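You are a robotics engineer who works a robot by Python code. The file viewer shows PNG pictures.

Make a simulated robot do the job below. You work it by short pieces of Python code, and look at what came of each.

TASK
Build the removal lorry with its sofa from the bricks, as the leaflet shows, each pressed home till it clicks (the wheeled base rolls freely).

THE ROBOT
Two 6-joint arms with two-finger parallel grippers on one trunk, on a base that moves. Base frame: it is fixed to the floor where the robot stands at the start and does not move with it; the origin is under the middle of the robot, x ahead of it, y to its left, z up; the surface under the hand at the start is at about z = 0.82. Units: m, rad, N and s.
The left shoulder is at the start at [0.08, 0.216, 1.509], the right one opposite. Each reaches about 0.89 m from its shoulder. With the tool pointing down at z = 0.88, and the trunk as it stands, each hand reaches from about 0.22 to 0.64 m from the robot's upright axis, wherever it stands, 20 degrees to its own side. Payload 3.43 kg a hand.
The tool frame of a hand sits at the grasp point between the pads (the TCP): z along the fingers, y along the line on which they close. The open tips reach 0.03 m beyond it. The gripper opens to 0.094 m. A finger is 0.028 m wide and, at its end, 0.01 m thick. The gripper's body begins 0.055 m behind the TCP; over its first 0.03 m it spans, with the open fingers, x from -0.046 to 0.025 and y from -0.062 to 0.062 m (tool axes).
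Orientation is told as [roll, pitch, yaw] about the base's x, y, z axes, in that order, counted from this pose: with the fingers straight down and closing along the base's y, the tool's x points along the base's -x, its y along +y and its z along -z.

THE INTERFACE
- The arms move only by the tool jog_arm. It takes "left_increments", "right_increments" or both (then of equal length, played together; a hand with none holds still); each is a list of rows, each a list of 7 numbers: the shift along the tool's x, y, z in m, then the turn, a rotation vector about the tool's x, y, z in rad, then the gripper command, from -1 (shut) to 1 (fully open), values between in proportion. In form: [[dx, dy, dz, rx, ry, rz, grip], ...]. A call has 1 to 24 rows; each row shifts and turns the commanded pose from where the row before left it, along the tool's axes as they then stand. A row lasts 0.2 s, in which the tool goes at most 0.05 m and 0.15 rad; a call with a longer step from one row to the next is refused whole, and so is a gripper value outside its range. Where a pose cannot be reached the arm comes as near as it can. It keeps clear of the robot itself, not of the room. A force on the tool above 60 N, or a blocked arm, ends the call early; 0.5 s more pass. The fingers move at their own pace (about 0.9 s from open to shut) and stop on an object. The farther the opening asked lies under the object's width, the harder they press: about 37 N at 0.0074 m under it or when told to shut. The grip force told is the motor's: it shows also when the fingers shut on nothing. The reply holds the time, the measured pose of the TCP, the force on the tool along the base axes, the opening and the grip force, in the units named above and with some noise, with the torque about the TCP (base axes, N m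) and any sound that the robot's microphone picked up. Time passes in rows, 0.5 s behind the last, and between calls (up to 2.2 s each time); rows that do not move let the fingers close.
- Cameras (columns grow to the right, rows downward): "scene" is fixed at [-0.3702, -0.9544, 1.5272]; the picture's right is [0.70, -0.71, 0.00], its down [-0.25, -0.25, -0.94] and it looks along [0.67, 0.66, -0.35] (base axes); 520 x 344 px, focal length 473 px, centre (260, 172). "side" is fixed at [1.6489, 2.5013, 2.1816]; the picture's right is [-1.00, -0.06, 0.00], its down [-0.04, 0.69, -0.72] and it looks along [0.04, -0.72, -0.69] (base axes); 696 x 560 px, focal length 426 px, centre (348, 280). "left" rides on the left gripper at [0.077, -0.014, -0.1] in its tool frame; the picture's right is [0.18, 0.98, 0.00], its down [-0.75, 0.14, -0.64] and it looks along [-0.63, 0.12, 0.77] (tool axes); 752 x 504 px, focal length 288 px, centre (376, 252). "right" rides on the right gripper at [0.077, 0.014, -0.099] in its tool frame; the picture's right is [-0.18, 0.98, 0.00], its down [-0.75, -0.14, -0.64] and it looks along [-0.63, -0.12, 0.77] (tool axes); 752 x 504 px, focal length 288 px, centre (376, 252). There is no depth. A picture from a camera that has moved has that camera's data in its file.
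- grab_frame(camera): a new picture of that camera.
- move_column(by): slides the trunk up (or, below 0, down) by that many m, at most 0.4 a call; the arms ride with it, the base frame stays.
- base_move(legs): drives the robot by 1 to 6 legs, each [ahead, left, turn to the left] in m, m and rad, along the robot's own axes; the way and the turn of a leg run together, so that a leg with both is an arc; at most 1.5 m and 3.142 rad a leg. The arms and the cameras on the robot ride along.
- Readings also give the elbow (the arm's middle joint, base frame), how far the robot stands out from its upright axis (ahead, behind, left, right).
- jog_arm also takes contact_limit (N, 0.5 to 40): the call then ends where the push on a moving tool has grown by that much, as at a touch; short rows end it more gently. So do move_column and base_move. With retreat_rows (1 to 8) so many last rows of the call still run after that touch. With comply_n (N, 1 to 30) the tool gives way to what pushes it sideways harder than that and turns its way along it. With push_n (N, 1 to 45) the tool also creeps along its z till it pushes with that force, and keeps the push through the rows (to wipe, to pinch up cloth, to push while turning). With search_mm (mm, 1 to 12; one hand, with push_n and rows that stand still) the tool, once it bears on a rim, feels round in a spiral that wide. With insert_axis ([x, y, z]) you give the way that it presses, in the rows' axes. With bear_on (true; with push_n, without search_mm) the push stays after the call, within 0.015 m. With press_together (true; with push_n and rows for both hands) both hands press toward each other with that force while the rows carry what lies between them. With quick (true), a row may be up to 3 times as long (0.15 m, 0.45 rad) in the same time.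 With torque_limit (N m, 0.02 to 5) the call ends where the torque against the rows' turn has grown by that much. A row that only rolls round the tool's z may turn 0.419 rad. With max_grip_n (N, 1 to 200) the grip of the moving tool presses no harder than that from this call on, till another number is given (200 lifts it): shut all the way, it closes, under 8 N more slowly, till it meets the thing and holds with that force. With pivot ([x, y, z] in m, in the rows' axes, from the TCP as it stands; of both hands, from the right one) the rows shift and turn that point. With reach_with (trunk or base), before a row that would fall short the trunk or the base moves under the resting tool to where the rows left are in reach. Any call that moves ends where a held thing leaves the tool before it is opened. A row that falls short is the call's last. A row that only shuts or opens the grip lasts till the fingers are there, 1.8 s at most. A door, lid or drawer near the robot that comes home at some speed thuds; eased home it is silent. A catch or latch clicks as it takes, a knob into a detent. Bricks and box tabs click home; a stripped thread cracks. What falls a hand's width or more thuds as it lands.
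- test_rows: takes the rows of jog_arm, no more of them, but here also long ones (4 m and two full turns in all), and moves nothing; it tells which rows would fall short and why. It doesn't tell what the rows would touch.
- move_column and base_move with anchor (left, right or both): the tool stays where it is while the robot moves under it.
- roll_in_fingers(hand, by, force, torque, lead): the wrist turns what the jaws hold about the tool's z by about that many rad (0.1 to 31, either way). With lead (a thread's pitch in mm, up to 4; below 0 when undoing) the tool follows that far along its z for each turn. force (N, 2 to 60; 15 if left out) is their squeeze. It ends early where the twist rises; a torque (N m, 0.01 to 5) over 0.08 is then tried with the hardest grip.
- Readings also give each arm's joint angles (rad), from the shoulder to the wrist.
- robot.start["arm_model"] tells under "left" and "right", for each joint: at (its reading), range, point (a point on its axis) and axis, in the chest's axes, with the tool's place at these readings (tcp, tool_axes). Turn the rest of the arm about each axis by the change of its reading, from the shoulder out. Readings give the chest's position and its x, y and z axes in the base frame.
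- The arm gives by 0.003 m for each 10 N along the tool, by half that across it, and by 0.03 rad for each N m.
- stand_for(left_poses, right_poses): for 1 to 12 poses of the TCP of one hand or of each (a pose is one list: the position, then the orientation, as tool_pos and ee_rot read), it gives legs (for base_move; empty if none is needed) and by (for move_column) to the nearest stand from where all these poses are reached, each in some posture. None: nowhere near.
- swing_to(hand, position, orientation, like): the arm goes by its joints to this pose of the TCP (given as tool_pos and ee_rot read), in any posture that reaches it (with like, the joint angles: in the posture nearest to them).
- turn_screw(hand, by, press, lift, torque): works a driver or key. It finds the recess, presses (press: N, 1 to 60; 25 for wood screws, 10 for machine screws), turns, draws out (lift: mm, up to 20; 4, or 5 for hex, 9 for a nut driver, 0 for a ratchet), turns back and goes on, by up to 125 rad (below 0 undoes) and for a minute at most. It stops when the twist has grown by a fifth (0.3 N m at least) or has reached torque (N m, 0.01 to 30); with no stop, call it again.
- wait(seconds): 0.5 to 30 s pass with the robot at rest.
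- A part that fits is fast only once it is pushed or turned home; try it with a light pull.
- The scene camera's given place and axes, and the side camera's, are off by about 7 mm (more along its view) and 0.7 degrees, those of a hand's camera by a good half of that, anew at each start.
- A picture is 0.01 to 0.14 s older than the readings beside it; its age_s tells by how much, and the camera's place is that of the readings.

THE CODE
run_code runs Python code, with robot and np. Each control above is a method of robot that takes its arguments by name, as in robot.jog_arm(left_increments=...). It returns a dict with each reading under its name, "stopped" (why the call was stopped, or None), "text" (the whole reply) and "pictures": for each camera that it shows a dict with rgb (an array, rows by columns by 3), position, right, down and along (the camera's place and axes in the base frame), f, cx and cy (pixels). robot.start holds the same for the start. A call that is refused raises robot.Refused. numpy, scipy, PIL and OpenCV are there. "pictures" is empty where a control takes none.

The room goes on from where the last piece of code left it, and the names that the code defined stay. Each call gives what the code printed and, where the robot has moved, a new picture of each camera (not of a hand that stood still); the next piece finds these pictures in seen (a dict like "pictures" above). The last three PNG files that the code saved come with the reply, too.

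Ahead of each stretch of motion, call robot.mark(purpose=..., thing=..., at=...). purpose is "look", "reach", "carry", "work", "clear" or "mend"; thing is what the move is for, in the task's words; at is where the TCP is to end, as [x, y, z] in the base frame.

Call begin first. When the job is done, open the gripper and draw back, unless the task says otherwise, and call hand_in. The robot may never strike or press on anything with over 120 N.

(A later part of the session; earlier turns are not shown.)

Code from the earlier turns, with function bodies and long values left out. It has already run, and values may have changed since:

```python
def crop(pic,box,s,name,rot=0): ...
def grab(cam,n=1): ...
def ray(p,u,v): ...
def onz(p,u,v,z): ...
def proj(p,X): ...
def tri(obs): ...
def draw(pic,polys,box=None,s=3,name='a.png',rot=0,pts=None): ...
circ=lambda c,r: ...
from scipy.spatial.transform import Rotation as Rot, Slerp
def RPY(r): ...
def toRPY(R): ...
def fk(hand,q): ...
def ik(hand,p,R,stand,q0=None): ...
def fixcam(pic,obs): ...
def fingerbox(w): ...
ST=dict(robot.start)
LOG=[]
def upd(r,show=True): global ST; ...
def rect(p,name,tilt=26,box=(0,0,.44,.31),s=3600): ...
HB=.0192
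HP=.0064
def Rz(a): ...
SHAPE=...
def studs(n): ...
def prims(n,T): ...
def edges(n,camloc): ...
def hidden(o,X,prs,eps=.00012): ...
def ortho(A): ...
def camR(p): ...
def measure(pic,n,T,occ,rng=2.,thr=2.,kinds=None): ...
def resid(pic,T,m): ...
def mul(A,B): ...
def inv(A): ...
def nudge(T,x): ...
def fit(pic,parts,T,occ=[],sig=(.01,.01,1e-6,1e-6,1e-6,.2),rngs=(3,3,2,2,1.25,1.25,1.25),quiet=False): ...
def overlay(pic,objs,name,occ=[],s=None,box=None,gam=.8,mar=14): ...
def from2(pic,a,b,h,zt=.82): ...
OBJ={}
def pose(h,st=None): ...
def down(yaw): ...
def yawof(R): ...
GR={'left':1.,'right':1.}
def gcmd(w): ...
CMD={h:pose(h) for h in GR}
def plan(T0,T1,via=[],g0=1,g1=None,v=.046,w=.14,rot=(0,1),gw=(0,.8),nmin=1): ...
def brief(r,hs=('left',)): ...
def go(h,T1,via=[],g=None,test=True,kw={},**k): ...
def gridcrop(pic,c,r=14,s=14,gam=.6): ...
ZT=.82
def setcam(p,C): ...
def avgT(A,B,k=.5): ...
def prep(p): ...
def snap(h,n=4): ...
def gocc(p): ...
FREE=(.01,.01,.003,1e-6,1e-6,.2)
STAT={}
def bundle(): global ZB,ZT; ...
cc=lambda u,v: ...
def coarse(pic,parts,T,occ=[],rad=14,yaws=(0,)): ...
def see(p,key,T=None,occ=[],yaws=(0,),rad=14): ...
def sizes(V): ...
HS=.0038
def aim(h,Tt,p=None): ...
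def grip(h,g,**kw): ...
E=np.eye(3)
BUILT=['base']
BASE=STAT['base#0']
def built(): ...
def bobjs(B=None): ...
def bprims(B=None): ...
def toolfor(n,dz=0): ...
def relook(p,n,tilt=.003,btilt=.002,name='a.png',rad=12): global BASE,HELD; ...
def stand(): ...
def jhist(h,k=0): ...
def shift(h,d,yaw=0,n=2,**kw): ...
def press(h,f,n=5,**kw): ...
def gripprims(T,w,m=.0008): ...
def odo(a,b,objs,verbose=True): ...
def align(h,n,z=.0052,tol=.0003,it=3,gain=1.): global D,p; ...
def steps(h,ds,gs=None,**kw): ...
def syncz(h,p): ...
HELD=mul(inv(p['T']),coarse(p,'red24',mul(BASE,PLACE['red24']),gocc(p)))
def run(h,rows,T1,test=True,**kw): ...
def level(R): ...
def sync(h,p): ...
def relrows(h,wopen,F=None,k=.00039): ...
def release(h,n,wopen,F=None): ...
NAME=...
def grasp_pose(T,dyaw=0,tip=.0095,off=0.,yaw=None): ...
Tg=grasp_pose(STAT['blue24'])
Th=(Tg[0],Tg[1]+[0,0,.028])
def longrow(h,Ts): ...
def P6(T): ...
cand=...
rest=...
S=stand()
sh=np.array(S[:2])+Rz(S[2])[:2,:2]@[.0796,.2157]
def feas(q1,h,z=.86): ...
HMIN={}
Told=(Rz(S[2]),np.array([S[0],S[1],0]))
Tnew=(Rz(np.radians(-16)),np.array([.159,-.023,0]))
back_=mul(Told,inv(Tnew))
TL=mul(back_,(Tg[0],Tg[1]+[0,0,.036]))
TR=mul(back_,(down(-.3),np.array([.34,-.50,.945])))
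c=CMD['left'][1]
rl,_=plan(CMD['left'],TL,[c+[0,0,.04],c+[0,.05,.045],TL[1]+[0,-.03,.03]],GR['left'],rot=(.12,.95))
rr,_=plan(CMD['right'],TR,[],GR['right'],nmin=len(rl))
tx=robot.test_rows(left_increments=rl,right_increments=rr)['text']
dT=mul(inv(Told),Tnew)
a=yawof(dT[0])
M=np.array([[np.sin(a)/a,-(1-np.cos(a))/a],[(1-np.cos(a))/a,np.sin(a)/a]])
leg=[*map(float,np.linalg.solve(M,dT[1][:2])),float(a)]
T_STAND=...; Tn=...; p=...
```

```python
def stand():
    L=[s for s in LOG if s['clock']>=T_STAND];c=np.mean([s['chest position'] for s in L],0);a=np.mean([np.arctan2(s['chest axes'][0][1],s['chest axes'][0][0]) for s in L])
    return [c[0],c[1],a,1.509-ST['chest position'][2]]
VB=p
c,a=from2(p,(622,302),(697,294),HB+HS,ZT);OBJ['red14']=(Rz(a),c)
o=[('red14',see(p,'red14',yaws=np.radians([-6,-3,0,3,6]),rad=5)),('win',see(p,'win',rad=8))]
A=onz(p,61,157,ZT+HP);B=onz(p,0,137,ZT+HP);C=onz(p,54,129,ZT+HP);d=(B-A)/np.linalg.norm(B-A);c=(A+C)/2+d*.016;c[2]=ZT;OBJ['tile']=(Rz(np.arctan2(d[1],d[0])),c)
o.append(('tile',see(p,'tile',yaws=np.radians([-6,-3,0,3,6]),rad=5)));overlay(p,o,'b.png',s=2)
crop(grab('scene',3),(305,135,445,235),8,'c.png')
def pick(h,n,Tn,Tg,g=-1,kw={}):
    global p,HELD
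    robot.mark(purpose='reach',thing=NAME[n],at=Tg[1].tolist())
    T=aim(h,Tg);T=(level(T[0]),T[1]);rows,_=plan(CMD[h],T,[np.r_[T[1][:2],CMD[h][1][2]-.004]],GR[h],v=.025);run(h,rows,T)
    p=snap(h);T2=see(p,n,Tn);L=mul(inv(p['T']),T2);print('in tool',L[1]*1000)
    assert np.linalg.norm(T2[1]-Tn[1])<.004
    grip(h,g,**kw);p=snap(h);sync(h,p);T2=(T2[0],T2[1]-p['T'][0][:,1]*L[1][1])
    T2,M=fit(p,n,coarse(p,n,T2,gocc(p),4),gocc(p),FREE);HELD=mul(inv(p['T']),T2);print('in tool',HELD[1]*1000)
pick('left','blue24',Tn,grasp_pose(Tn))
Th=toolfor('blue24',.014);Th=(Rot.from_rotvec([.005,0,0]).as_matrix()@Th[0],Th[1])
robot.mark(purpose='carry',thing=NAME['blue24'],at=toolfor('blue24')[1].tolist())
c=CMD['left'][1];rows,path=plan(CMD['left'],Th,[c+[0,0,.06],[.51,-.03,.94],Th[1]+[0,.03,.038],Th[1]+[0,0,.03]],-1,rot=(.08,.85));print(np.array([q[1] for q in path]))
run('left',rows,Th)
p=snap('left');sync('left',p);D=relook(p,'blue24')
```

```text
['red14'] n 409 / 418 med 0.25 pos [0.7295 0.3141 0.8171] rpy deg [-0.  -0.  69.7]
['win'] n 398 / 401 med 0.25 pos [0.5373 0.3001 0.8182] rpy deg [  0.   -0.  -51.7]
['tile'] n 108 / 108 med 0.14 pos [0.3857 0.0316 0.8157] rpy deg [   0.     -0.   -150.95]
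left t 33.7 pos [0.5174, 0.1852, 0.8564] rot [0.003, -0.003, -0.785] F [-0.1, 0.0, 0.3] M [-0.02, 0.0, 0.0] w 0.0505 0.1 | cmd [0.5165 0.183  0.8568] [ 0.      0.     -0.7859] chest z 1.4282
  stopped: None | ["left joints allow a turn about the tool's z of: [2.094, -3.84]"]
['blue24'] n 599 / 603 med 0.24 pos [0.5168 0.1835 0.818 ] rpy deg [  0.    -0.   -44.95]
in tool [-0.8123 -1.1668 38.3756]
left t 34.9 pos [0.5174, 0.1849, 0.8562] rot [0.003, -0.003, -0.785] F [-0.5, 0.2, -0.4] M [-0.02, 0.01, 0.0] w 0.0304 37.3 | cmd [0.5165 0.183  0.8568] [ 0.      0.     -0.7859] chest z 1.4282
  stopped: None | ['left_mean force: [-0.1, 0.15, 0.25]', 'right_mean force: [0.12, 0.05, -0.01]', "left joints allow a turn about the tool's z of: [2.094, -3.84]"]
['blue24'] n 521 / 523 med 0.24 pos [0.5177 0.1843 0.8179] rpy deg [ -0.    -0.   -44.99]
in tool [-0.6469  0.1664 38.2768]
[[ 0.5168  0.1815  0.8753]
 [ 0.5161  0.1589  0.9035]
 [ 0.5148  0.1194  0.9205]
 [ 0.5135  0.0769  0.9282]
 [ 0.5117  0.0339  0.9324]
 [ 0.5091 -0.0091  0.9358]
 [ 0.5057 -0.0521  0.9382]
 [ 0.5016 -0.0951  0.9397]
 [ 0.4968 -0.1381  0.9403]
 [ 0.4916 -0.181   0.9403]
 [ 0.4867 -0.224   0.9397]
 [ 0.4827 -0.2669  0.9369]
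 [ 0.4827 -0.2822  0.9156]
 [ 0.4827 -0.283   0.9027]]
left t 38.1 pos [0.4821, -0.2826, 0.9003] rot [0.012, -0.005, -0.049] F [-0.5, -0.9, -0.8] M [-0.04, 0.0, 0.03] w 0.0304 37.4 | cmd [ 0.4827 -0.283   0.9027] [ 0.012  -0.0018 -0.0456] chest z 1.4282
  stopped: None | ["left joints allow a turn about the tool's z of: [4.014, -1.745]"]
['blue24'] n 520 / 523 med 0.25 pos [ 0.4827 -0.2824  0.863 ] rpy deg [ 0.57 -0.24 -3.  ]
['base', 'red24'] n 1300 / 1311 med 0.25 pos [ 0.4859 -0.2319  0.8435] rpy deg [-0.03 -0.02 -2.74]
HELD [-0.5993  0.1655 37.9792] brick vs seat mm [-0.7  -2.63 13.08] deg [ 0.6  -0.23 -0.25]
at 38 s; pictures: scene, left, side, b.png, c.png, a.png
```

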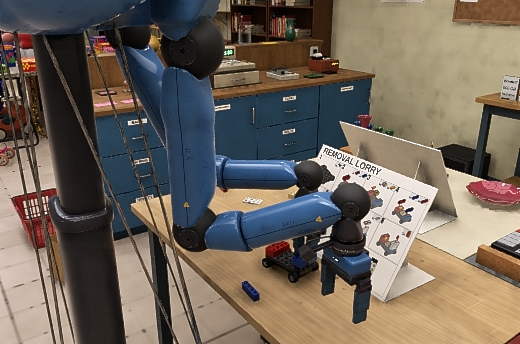

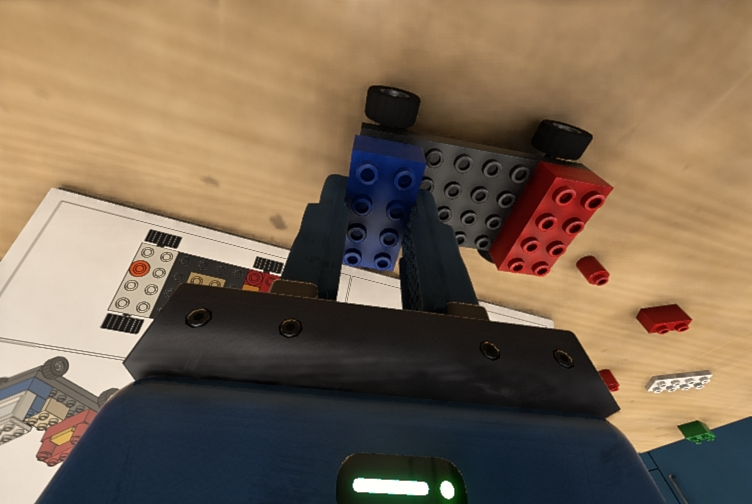

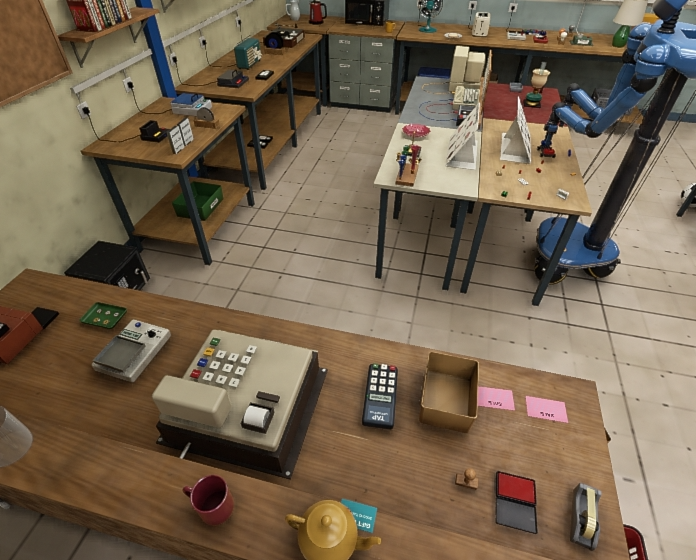

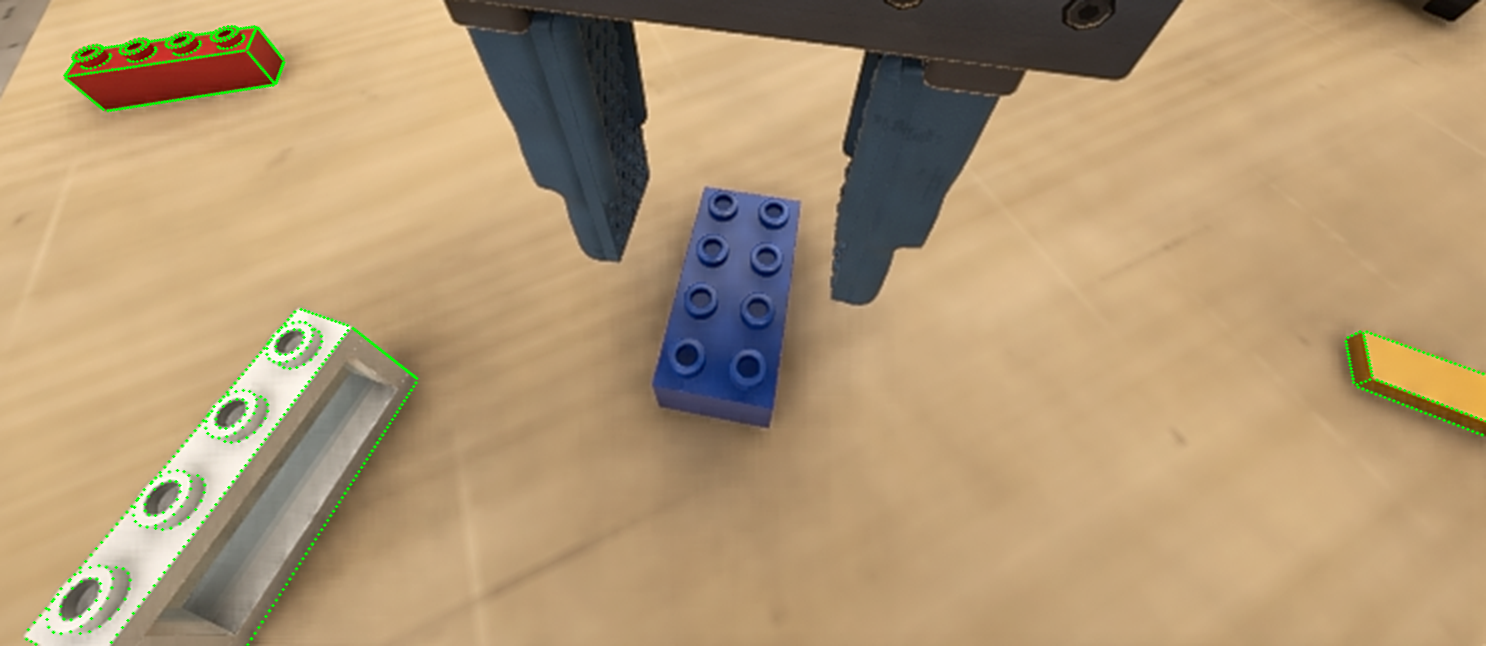

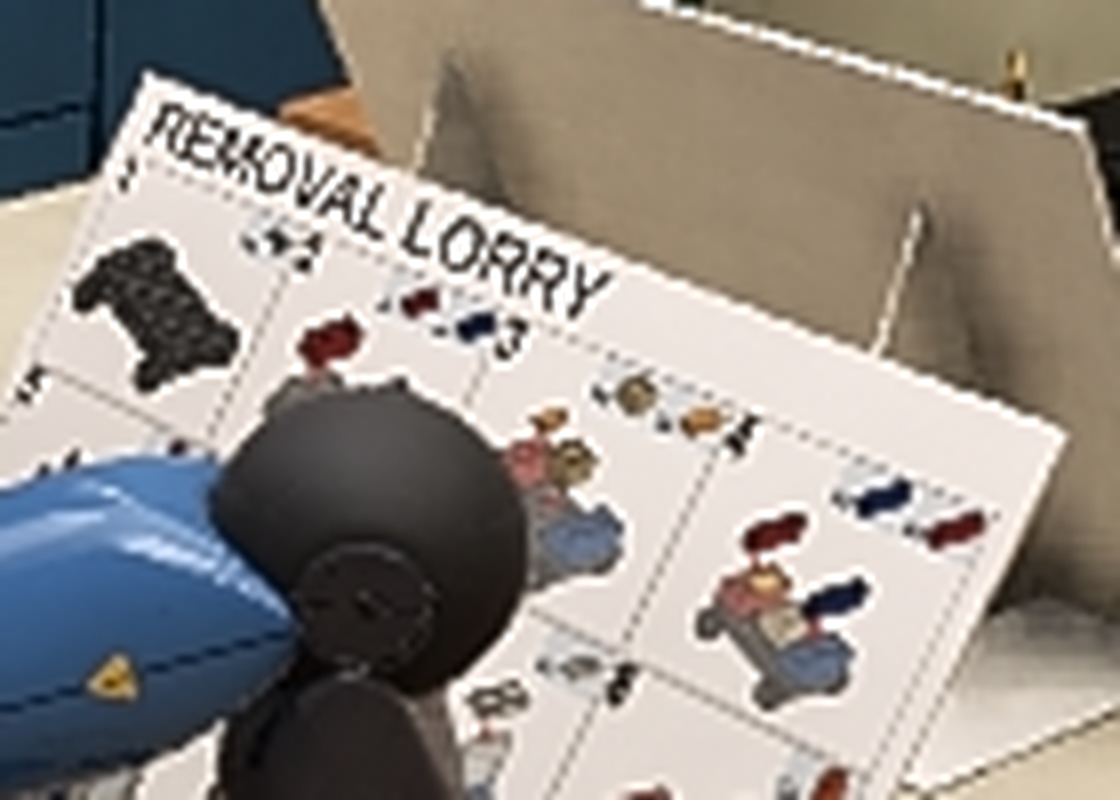

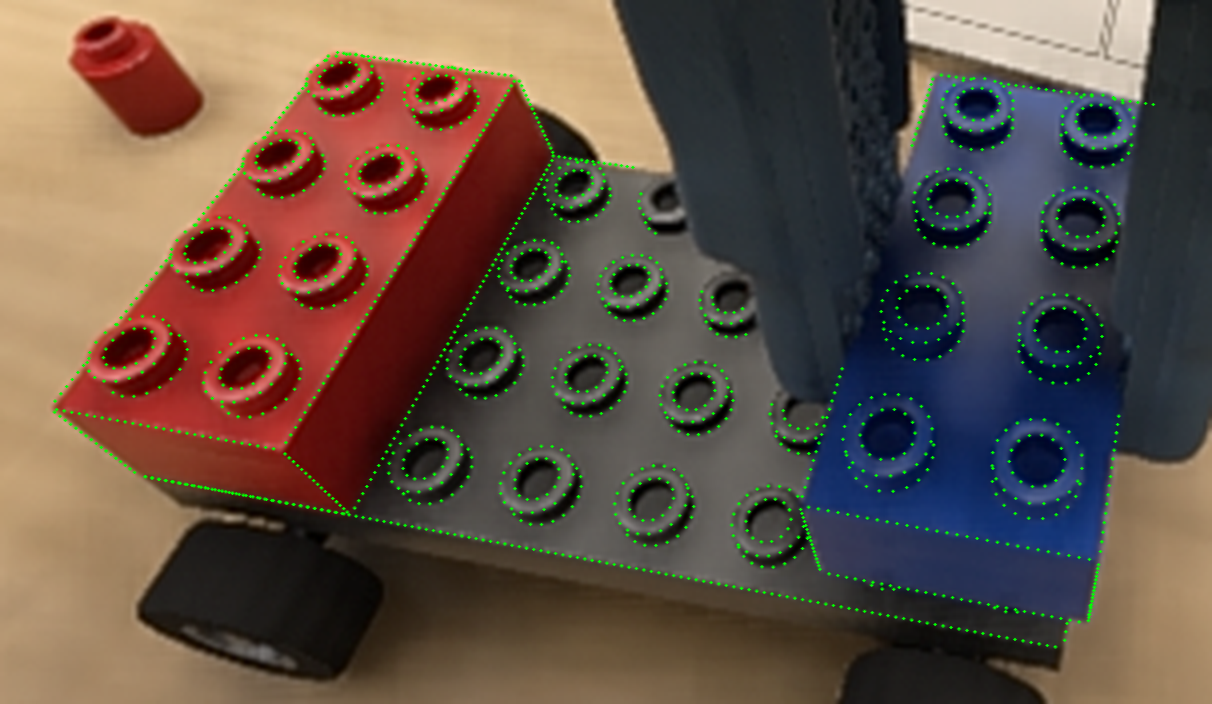

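```python
def approach(h,n,z=.0062,want=(0,0)):
    global p,D
    rv=Rot.from_matrix(D[0]).as_rotvec();rv[:2]-=want
    if SHAPE[n][3]=='r': rv[2]=0
    dR=Rot.from_rotvec(-BASE[0]@rv).as_matrix();R,t=CMD[h];arm=R@HELD[1]
    T=(dR@R,t-BASE[0]@(D[1]-[0,0,z])+arm-dR@arm)
    rows,_=plan(CMD[h],T,[np.r_[T[1][:2],t[2]-.002]],GR[h],nmin=3);run(h,rows,T,False)
    p=snap(h);D=relook(p,n)
def align(h,n,z=.0054,tol=(.0005,.0004),it=3,gain=.75):
    global p,D
    good=lambda:(np.abs(D[1][:2])<tol).all() and D[1][2]<z+.0012
    for i in range(it):
        if good(): return True
        d=-BASE[0]@np.r_[D[1][:2]*gain,0];d[2]=min(0,z-D[1][2])*.7 if D[1][2]>.0047 else .001
        steps(h,[d]);p=snap(h);D=relook(p,n)
    return good()
def seat(h,n,to=.001):
    global p,D
    robot.mark(purpose='work',thing=NAME[n],at=toolfor(n)[1].tolist())
    d=-BASE[0]@np.r_[D[1][:2]*.6,0];dz=(to-D[1][2])/3
    steps(h,[d+[0,0,dz],[0,0,dz],[0,0,dz]]);p=snap(h);D=relook(p,n,btilt=.02)
    return D[1][2]<.0036 and np.abs(D[1][:2]).max()<.0006
approach('left','blue24',want=(.007,0))
if align('left','blue24') and seat('left','blue24'):
    press('left',36,7);p=snap('left');D=relook(p,'blue24',tilt=.02,btilt=.02)
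```

```text
left t 39.0 pos [0.4848, -0.2801, 0.8966] rot [0.006, 0.0, -0.042] F [-0.2, -0.4, 0.2] M [-0.02, 0.01, 0.01] w 0.0304 36.7 | cmd [ 0.4829 -0.2803  0.8941] [ 0.0085  0.0022 -0.0411] chest z 1.4282
  stopped: None | ["left joints allow a turn about the tool's z of: [4.014, -1.745]"]
['blue24'] n 519 / 523 med 0.25 pos [ 0.4856 -0.2803  0.8583] rpy deg [ 0.26  0.05 -2.53]
['base', 'red24'] n 1293 / 1296 med 0.25 pos [ 0.4871 -0.2317  0.8445] rpy deg [-0.01 -0.03 -2.8 ]
HELD [-0.59    0.1689 37.9848] brick vs seat mm [ 0.83 -0.59  7.4 ] deg [0.27 0.08 0.26]
left t 39.4 pos [0.4846, -0.2785, 0.8938] rot [0.006, 0.0, -0.042] F [-0.5, -0.1, -0.4] M [0.02, 0.0, 0.0] w 0.0304 36.9 | cmd [ 0.4823 -0.2798  0.8927] [ 0.0085  0.0022 -0.0411] chest z 1.4282
  stopped: None | ["left joints allow a turn about the tool's z of: [4.014, -1.745]"]
['blue24'] n 520 / 523 med 0.25 pos [ 0.4845 -0.2793  0.8557] rpy deg [ 0.31  0.12 -2.52]
['base', 'red24'] n 1268 / 1275 med 0.25 pos [ 0.4863 -0.2315  0.8433] rpy deg [ 0.   -0.02 -2.77]
HELD [-0.6185  0.1881 38.0449] brick vs seat mm [0.47 0.17 6.04] deg [0.31 0.14 0.25]
left t 40.2 pos [0.4844, -0.28, 0.8913] rot [0.005, -0.002, -0.042] F [1.1, -0.2, 7.1] M [-0.02, -0.03, -0.03] w 0.0304 36.9 | cmd [ 0.482  -0.2799  0.8876] [ 0.0085  0.0022 -0.0411] chest z 1.4284
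  stopped: None | ["left joints allow a turn about the tool's z of: [4.014, -1.745]"]
['blue24'] n 520 / 523 med 0.25 pos [ 0.4841 -0.2805  0.8534] rpy deg [ 0.23 -0.05 -2.51]
['base', 'red24'] n 1241 / 1257 med 0.25 pos [ 0.4861 -0.2326  0.8438] rpy deg [-0.03 -0.04 -2.51]
HELD [-0.6205  0.192  38.0618] brick vs seat mm [ 0.05 -0.01  3.17] deg [ 0.26 -0.01  0.  ]
left t 42.0 pos [0.4844, -0.2828, 0.8893] rot [-0.005, -0.003, -0.042] F [-0.6, -0.4, 36.3] M [0.15, 0.12, 0.01] w 0.0304 36.9 | cmd [ 0.482  -0.2799  0.8893] [ 0.0085  0.0022 -0.0411] chest z 1.4289
  stopped: None | ['left_mean force: [0.01, -0.12, 27.69]', 'right_mean force: [0.18, 0.15, -0.11]', "left joints allow a turn about the tool's z of: [4.014, -1.745]", 'heard: click']
['blue24'] n 520 / 523 med 0.25 pos [ 0.4846 -0.2835  0.8508] rpy deg [-0.09  0.1  -2.55]
['base', 'red24'] n 1235 / 1238 med 0.25 pos [ 0.4868 -0.2355  0.8443] rpy deg [-0.   -0.07 -2.54]
HELD [-0.4504  0.211  37.8121] brick vs seat mm [-0.09 -0.03  0.03] deg [-0.09  0.17 -0.02]
at 42 s; pictures: scene, left, side, a.png
```

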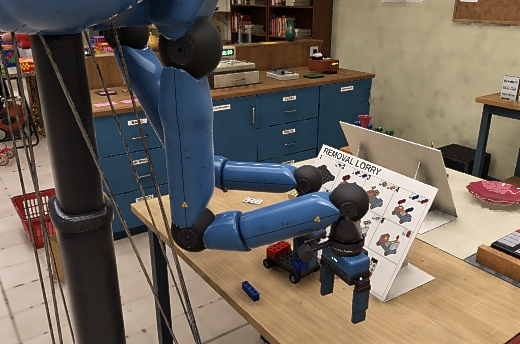

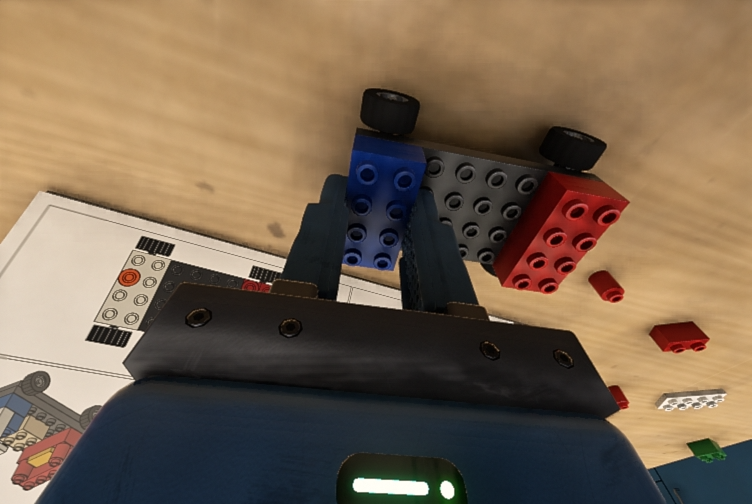

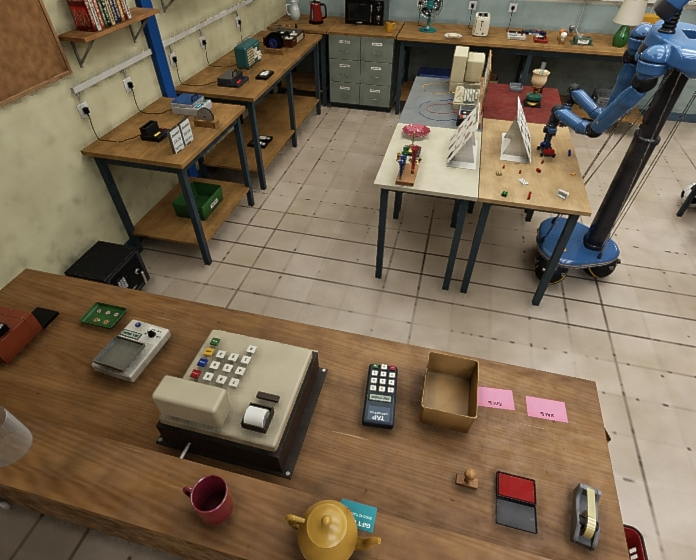

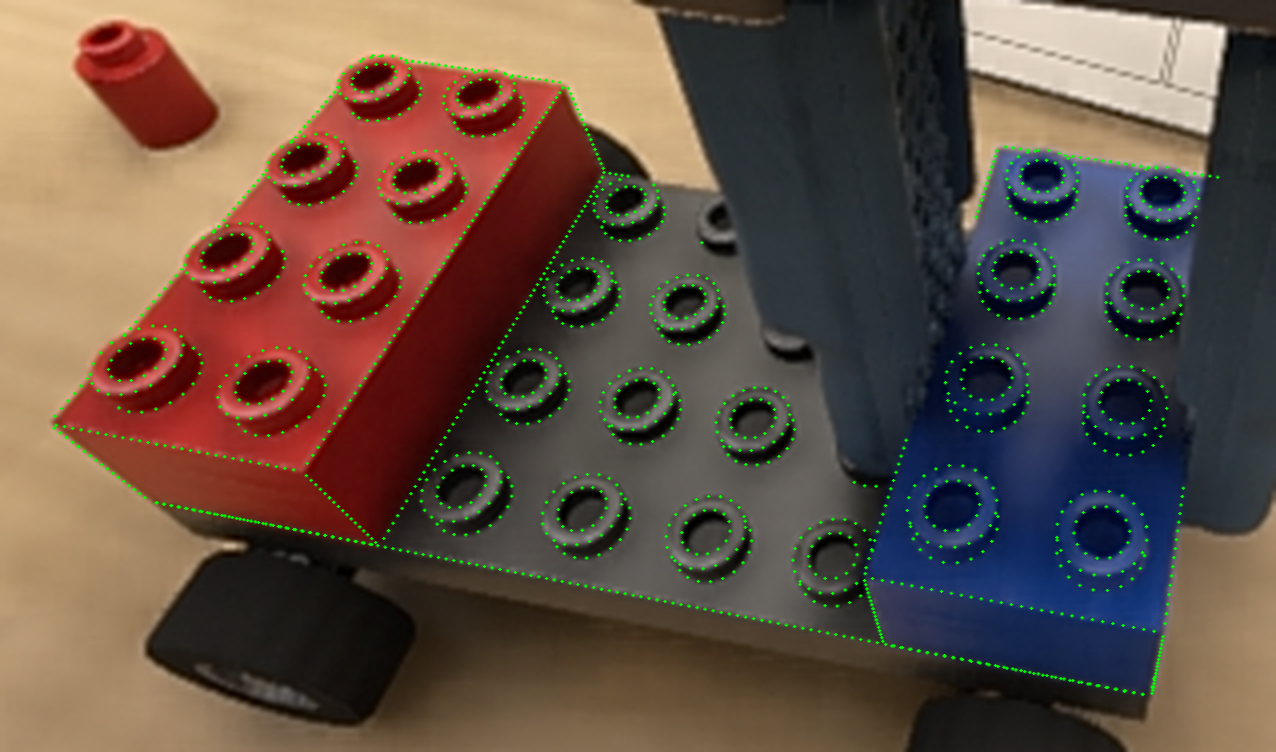

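```python
BUILT.append('blue24')
release('left','blue24',.05)
def lookbase(p,name='a.png',extra=[]):
    global BASE
    BASE,_=fit(p,built(),coarse(p,built(),(Rz(yawof(BASE[0])),BASE[1]),gocc(p)+extra,12),gocc(p)+extra,(.005,.005,.002,.002,.002,.05),(3,2,2,1.25,1.25,1.25))
    BASE=(Rz(yawof(BASE[0])),BASE[1])
    if name: overlay(p,bobjs(),name,gocc(p)+extra)
p=snap('left');sync('left',p);lookbase(p,None)
Tg=grasp_pose(STAT['tan']);Th=(Tg[0],Tg[1]+[0,0,.028])
robot.mark(purpose='reach',thing=NAME['tan'],at=Tg[1].tolist())
c=CMD['left'][1];rows,path=plan(CMD['left'],Th,[c+[0,0,.035],c+[0,.04,.04],[.56,.06,.93],Th[1]+[0,0,.03]],GR['left'],rot=(.12,.95));print(np.array([q[1] for q in path]))
run('left',rows,Th)
p=snap('left');sync('left',p);Tn=see(p,'tan');print(STAT['tan'][1]);print(longrow('left',[grasp_pose(Tn)]))
```

```text
left t 43.0 pos [0.4846, -0.2805, 0.886] rot [0.003, -0.002, -0.04] F [0.6, 0.5, 2.4] M [0.08, 0.01, -0.02] w 0.0504 0.1 | cmd [ 0.4844 -0.2828  0.8893] [ 0.      0.     -0.0411] chest z 1.4273
  stopped: None | ["left joints allow a turn about the tool's z of: [4.014, -1.745]"]
['base', 'red24', 'blue24'] n 1861 / 1872 med 0.25 pos [ 0.487  -0.2289  0.8441] rpy deg [ 0.06 -0.01 -2.4 ]
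[[ 0.4841 -0.2781  0.9065]
 [ 0.4853 -0.2487  0.9248]
 [ 0.4943 -0.2046  0.9263]
 [ 0.5046 -0.1608  0.9272]
 [ 0.5153 -0.117   0.9279]
 [ 0.5267 -0.0735  0.9284]
 [ 0.5437 -0.0318  0.9286]
 [ 0.5689  0.0053  0.9282]
 [ 0.603   0.0346  0.9271]
 [ 0.6437  0.0534  0.9255]
 [ 0.6878  0.0619  0.9234]
 [ 0.7327  0.0636  0.9209]
 [ 0.7776  0.0645  0.9165]
 [ 0.8218  0.0654  0.9082]
 [ 0.8483  0.0659  0.8963]
 [ 0.8546  0.0661  0.8848]]
left t 46.8 pos [0.8529, 0.0678, 0.8847] rot [0.002, -0.002, 0.055] F [-0.1, -0.4, 0.0] M [0.0, -0.02, 0.02] w 0.0504 0.1 | cmd [0.8546 0.0661 0.8848] [0.     0.     0.0549] chest z 1.4274
  stopped: None | ["left joints allow a turn about the tool's z of: [3.142, -2.793]"]
['tan'] n 363 / 365 med 0.25 pos [0.855  0.0666 0.8181] rpy deg [-0.   -0.    3.22]
[0.8546 0.0661 0.8173]
every row is in reach
at 47 s; pictures: scene, left, side
```

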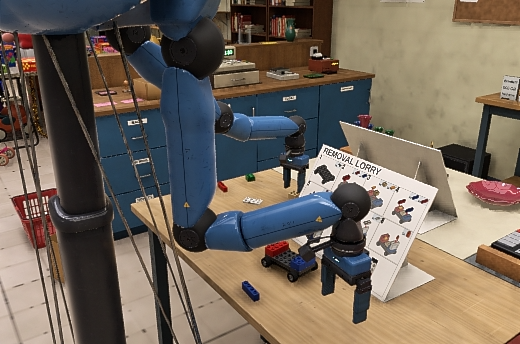

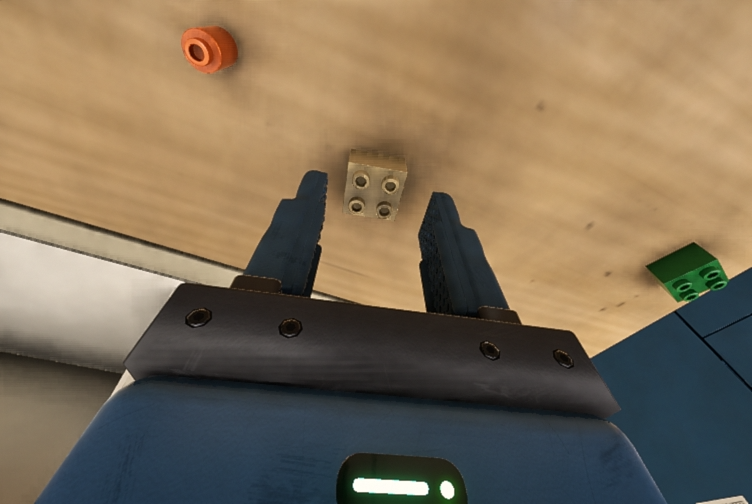

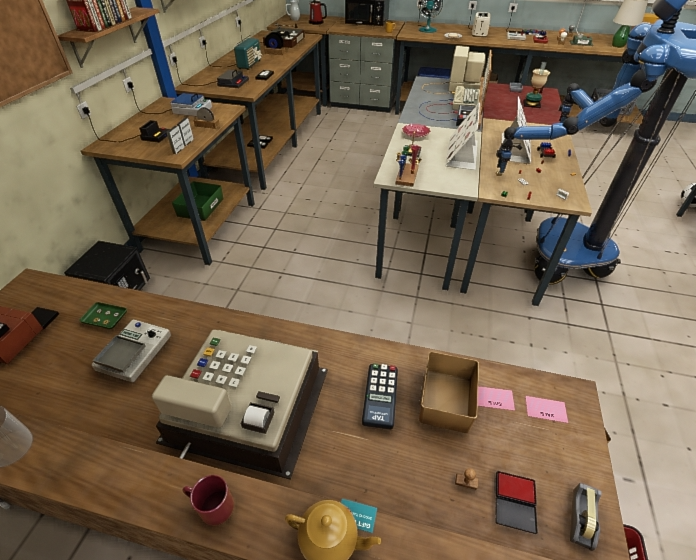

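```python
OBJ['lamp']=(E,from2(p,(196,51),(196,52),HB+HS,ZT)[0]);o=[('lamp',see(p,'lamp',rad=5)),('green',see(p,'green',rad=6)),('tan',Tn)];overlay(p,o,'b.png')
pick('left','tan',Tn,grasp_pose(Tn,tip=.0098))
Th=toolfor('tan',.019);Th=(Rot.from_rotvec([.002,0,0]).as_matrix()@Th[0],Th[1])
robot.mark(purpose='carry',thing=NAME['tan'],at=toolfor('tan')[1].tolist())
c=CMD['left'][1];rows,path=plan(CMD['left'],Th,[c+[0,0,.06],[.56,.06,.935],Th[1]+[0,.03,.033],Th[1]+[0,0,.026]],-1,rot=(.08,.85));print(np.array([q[1] for q in path]))
run('left',rows,Th)
p=snap('left');sync('left',p);D=relook(p,'tan')
```

```text
['lamp'] n 153 / 153 med 0.3 pos [ 0.8082 -0.0182  0.8167] rpy deg [ 0.   -0.    3.57]
['green'] n 378 / 387 med 0.14 pos [0.8695 0.3085 0.8176] rpy deg [  0.    -0.   -27.18]
left t 47.7 pos [0.8565, 0.0675, 0.8573] rot [0.002, -0.004, 0.055] F [-0.2, 0.3, -0.3] M [0.02, -0.03, 0.02] w 0.0504 0.1 | cmd [0.855  0.0666 0.8571] [0.     0.     0.0555] chest z 1.4274
  stopped: None | ["left joints allow a turn about the tool's z of: [3.142, -2.793]"]
['tan'] n 364 / 366 med 0.25 pos [0.8548 0.0668 0.8178] rpy deg [-0.   -0.    3.17]
in tool [ 0.7848 -0.2054 38.5505]
left t 48.8 pos [0.8566, 0.0658, 0.8578] rot [0.002, -0.004, 0.055] F [-0.2, -1.2, 1.2] M [0.01, -0.01, -0.01] w 0.0305 36.8 | cmd [0.855  0.0666 0.8571] [0.     0.     0.0555] chest z 1.4274
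  stopped: None | ['left_mean force: [0.07, -0.23, 0.35]', 'right_mean force: [-0.1, 0.27, 0.16]', "left joints allow a turn about the tool's z of: [3.142, -2.793]"]
['tan'] n 304 / 307 med 0.25 pos [0.8548 0.0663 0.8178] rpy deg [-0.   -0.    3.21]
in tool [ 1.1589  0.1264 38.784 ]
[[ 0.851   0.066   0.8765]
 [ 0.8224  0.0654  0.9021]
 [ 0.7789  0.0645  0.9167]
 [ 0.7335  0.0636  0.9237]
 [ 0.6877  0.062   0.927 ]
 [ 0.6426  0.0541  0.9299]
 [ 0.6004  0.0364  0.9327]
 [ 0.5648  0.0077  0.9351]
 [ 0.539  -0.0301  0.9369]
 [ 0.523  -0.0731  0.9382]
 [ 0.5108 -0.1174  0.9391]
 [ 0.4991 -0.1618  0.9396]
 [ 0.4888 -0.2066  0.9387]
 [ 0.4879 -0.2279  0.922 ]
 [ 0.4879 -0.2293  0.9083]]
left t 52.3 pos [0.4894, -0.2271, 0.9088] rot [0.01, -0.007, -0.038] F [-0.3, 0.3, -0.9] M [-0.05, -0.01, 0.02] w 0.0305 37.6 | cmd [ 0.4879 -0.2293  0.9083] [ 0.0062 -0.0053 -0.0424] chest z 1.4283
  stopped: None | ["left joints allow a turn about the tool's z of: [4.014, -1.92]"]
['tan'] n 305 / 307 med 0.25 pos [ 0.4886 -0.2273  0.87  ] rpy deg [ 0.27 -0.09 -2.15]
['base', 'red24', 'blue24'] n 1468 / 1479 med 0.25 pos [ 0.4869 -0.2282  0.8437] rpy deg [ 0.    0.01 -2.42]
HELD [ 1.0955  0.0639 38.7245] brick vs seat mm [ 1.7   1.02 19.91] deg [ 0.27 -0.1   0.26]
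at 52 s; pictures: scene, left, side, b.png, a.png
```

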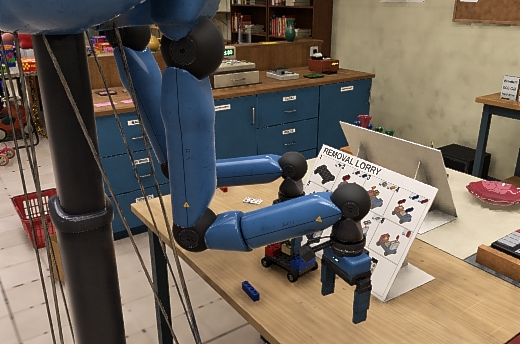

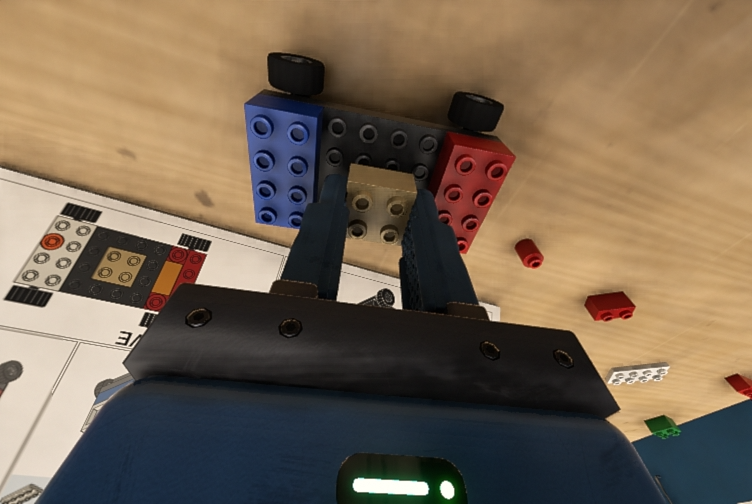

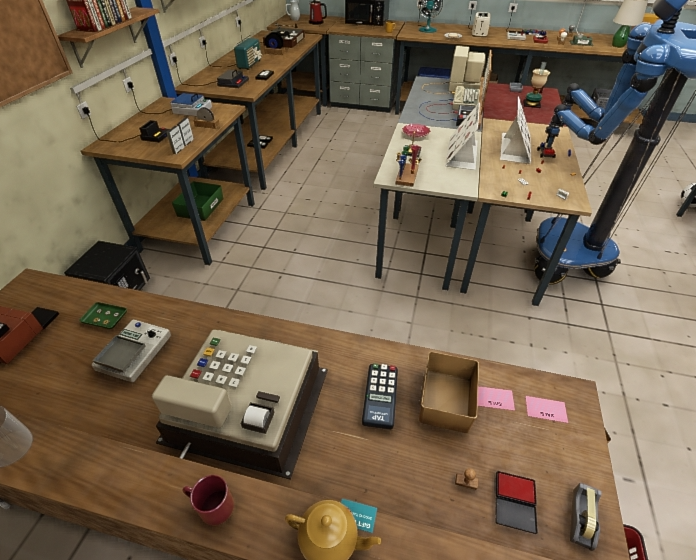

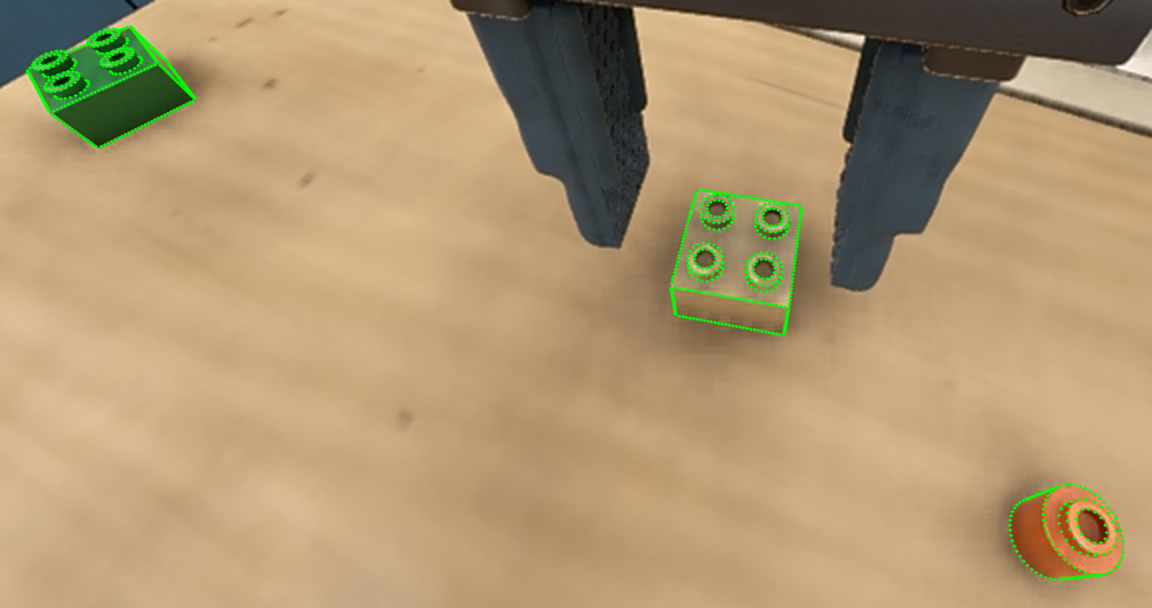

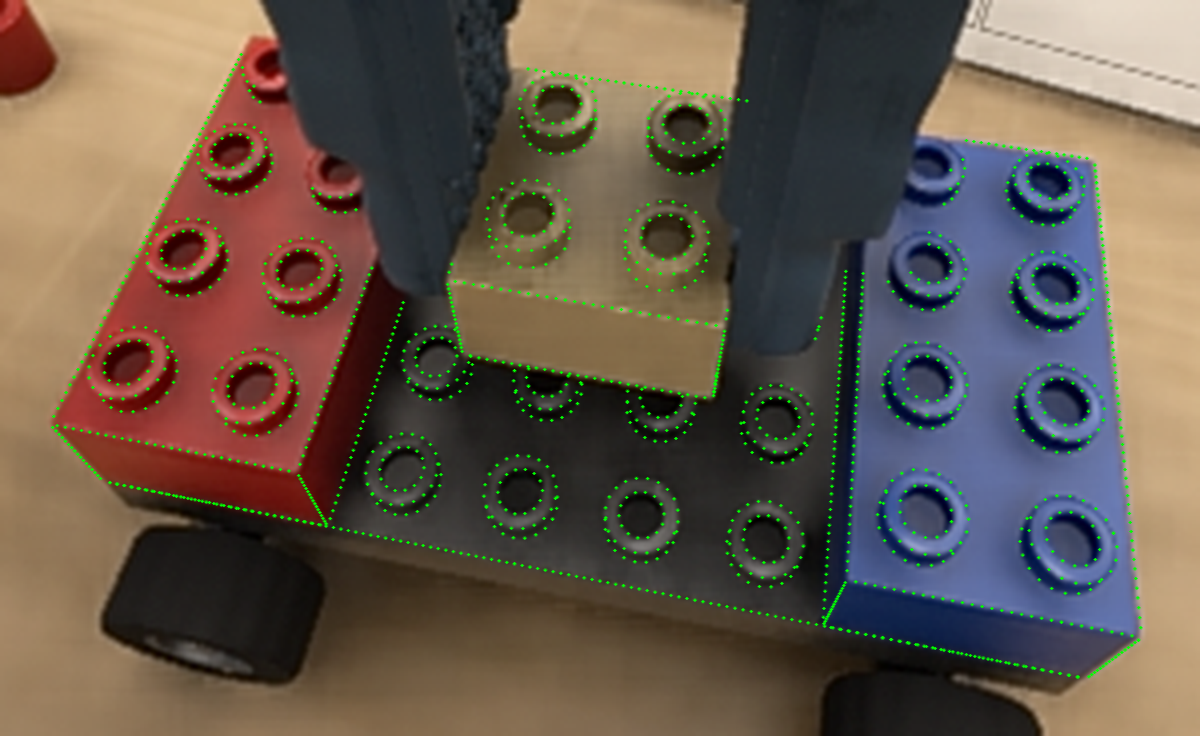

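```python
def approach(h,n,z=.0062,want=(0,0),dead=.006):
    global p,D
    rv=Rot.from_matrix(D[0]).as_rotvec();rv[:2]-=want;rv[abs(rv)<dead]=0;rv[2]*=.7
    if SHAPE[n][3]=='r': rv[2]=0
    dR=Rot.from_rotvec(-BASE[0]@rv).as_matrix();R,t=CMD[h];arm=R@HELD[1]
    T=(dR@R,t-BASE[0]@(D[1]-[0,0,z])+arm-dR@arm)
    rows,_=plan(CMD[h],T,[np.r_[T[1][:2],t[2]-.002]],GR[h],nmin=3);run(h,rows,T,False)
    p=snap(h);D=relook(p,n)
approach('left','tan',want=(.004,0))
if align('left','tan') and seat('left','tan'):
    press('left',23,7);p=snap('left');D=relook(p,'tan',tilt=.02,btilt=.02)
```

```text
left t 53.2 pos [0.4862, -0.2301, 0.8943] rot [0.01, -0.007, -0.038] F [-0.1, 0.0, -1.3] M [0.02, 0.0, 0.01] w 0.0305 36.4 | cmd [ 0.4877 -0.2287  0.8951] [ 0.0062 -0.0053 -0.0424] chest z 1.4284
  stopped: None | ["left joints allow a turn about the tool's z of: [4.014, -1.92]"]
['tan'] n 304 / 307 med 0.24 pos [ 0.4855 -0.2299  0.8558] rpy deg [ 0.36 -0.07 -2.23]
['base', 'red24', 'blue24'] n 1271 / 1279 med 0.25 pos [ 0.4861 -0.2288  0.8443] rpy deg [ 0.04  0.01 -2.43]
HELD [ 1.0682  0.096  38.7991] brick vs seat mm [-0.52 -1.12  5.16] deg [ 0.32 -0.08  0.19]
left t 53.5 pos [0.4861, -0.23, 0.8945] rot [0.01, -0.007, -0.038] F [0.4, -0.4, -1.0] M [-0.01, -0.02, -0.02] w 0.0305 36.6 | cmd [ 0.4881 -0.2278  0.8951] [ 0.0062 -0.0053 -0.0424] chest z 1.4284
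  stopped: None | ["left joints allow a turn about the tool's z of: [4.014, -1.92]"]
['tan'] n 305 / 307 med 0.24 pos [ 0.4855 -0.2299  0.856 ] rpy deg [ 0.36 -0.05 -2.23]
['base', 'red24', 'blue24'] n 1270 / 1278 med 0.25 pos [ 0.4861 -0.2289  0.8443] rpy deg [ 0.04  0.01 -2.44]
HELD [ 1.0654  0.0986 38.803 ] brick vs seat mm [-0.62 -1.03  5.3 ] deg [ 0.32 -0.06  0.2 ]
left t 53.9 pos [0.4877, -0.2291, 0.8953] rot [0.01, -0.007, -0.038] F [0.4, 0.6, -0.5] M [-0.01, -0.01, 0.03] w 0.0305 37.7 | cmd [ 0.4886 -0.2271  0.8951] [ 0.0062 -0.0053 -0.0424] chest z 1.4284
  stopped: None | ["left joints allow a turn about the tool's z of: [4.014, -1.92]"]
['tan'] n 305 / 308 med 0.24 pos [ 0.4868 -0.2286  0.8564] rpy deg [ 0.37 -0.01 -2.28]
['base', 'red24', 'blue24'] n 1294 / 1301 med 0.25 pos [ 0.4866 -0.2281  0.844 ] rpy deg [ 0.04  0.03 -2.43]
HELD [ 1.1004  0.0791 38.7596] brick vs seat mm [ 0.17 -0.48  6.03] deg [ 0.33 -0.04  0.14]
left t 54.4 pos [0.4884, -0.2277, 0.8959] rot [0.01, -0.007, -0.038] F [0.2, 0.2, -0.5] M [-0.01, 0.01, 0.04] w 0.0305 37.2 | cmd [ 0.4885 -0.2267  0.8946] [ 0.0062 -0.0053 -0.0424] chest z 1.4284
  stopped: None | ["left joints allow a turn about the tool's z of: [4.014, -1.92]"]
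['tan'] n 303 / 307 med 0.25 pos [ 0.4876 -0.2284  0.8568] rpy deg [ 0.34  0.03 -2.24]
['base', 'red24', 'blue24'] n 1319 / 1326 med 0.25 pos [ 0.4867 -0.2286  0.8446] rpy deg [ 0.02  0.03 -2.42]
HELD [ 1.1126  0.0856 38.7456] brick vs seat mm [0.86 0.24 5.84] deg [ 0.31 -0.    0.18]
at 54 s; pictures: scene, left, side, a.png
```

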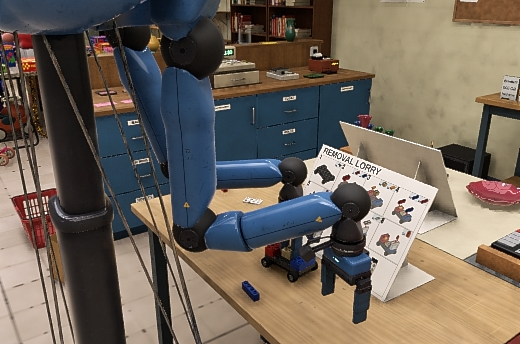

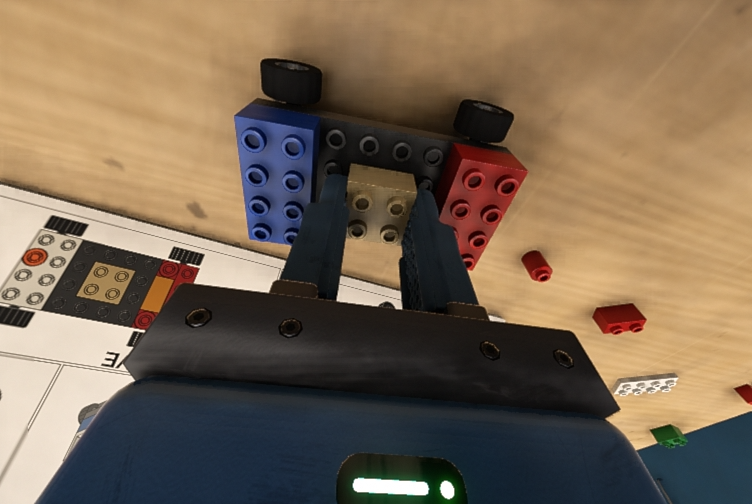

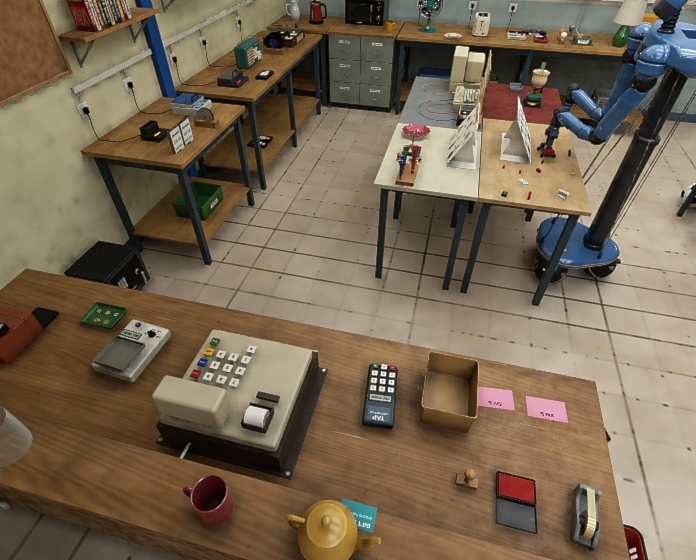

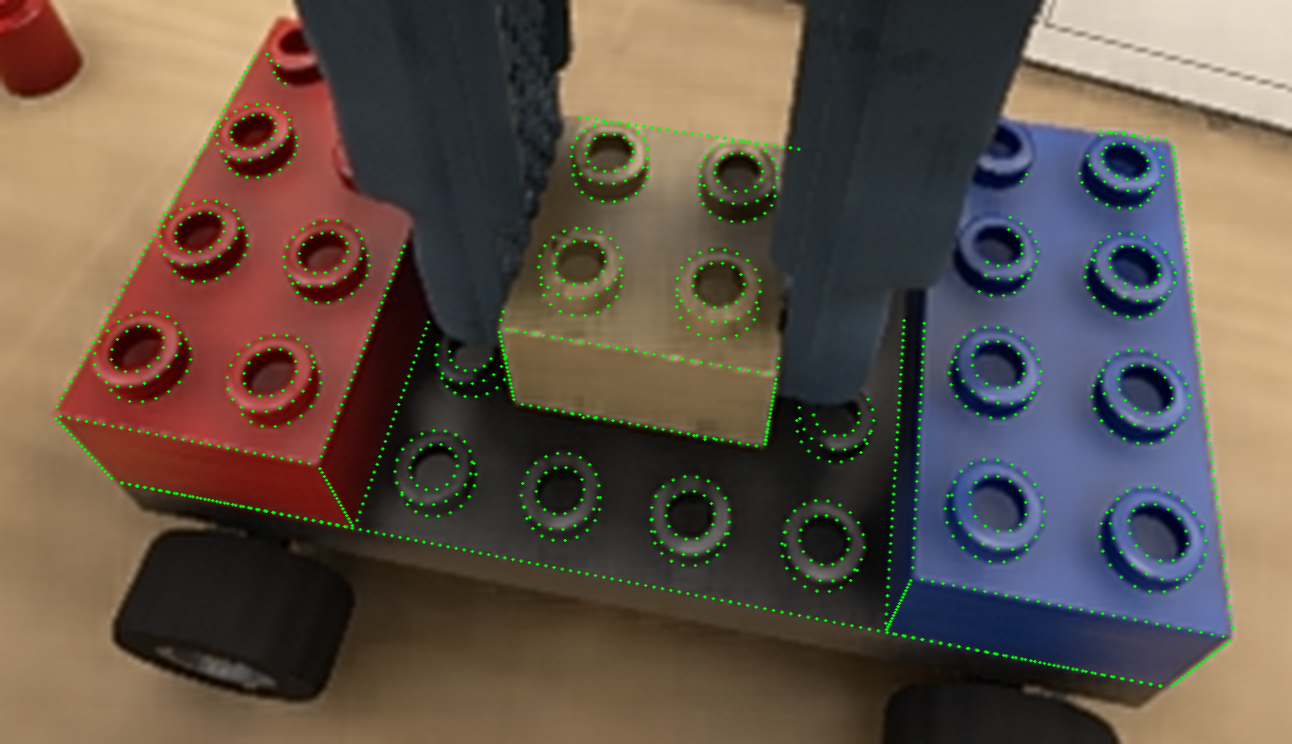

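```python
def seat(h,n,to=.001,gain=(.9,.6)):
    global p,D
    robot.mark(purpose='work',thing=NAME[n],at=toolfor(n)[1].tolist())
    d=-BASE[0]@np.r_[D[1][:2]*gain,0];dz=(to-D[1][2])
    steps(h,[d+[0,0,.15*dz],[0,0,.35*dz],[0,0,.5*dz]]);p=snap(h);D=relook(p,n,btilt=.02)
    return D[1][2]<.0036 and np.abs(D[1][:2]).max()<.0006
if seat('left','tan'):
    press('left',23,7);p=snap('left');D=relook(p,'tan',tilt=.02,btilt=.02)
```

```text
left t 55.3 pos [0.4853, -0.2292, 0.8921] rot [0.008, -0.009, -0.039] F [1.2, 0.0, 7.7] M [0.01, -0.05, -0.02] w 0.0305 37.5 | cmd [ 0.4877 -0.2268  0.8898] [ 0.0062 -0.0053 -0.0424] chest z 1.4283
  stopped: None | ["left joints allow a turn about the tool's z of: [4.014, -1.92]"]
['tan'] n 304 / 307 med 0.24 pos [ 0.4851 -0.2286  0.8536] rpy deg [ 0.21 -0.18 -2.25]
['base', 'red24', 'blue24'] n 1269 / 1276 med 0.25 pos [ 0.4852 -0.2285  0.8441] rpy deg [ 0.04  0.06 -2.47]
HELD [ 1.0487  0.0906 38.8426] brick vs seat mm [-0.09 -0.08  3.12] deg [ 0.17 -0.24  0.22]
left t 57.0 pos [0.4875, -0.2288, 0.8888] rot [0.003, -0.006, -0.04] F [-1.1, -0.3, 23.9] M [0.11, 0.14, -0.03] w 0.0305 36.9 | cmd [ 0.4877 -0.2268  0.8888] [ 0.0062 -0.0053 -0.0424] chest z 1.4293
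  stopped: None | ['left_mean force: [0.0, 0.01, 19.0]', 'right_mean force: [-0.1, 0.11, -0.09]', "left joints allow a turn about the tool's z of: [4.014, -1.92]", 'heard: click']
['tan'] n 305 / 308 med 0.25 pos [ 0.4866 -0.2299  0.8508] rpy deg [ 0.03 -0.81 -2.45]
['base', 'red24', 'blue24'] n 1284 / 1293 med 0.25 pos [ 0.4867 -0.2298  0.8437] rpy deg [ 0.04  0.13 -2.5 ]
HELD [ 1.1302  0.0418 38.2379] brick vs seat mm [-0.15 -0.13  0.65] deg [-0.01 -0.94  0.05]
at 57 s; pictures: scene, left, side, a.png
```

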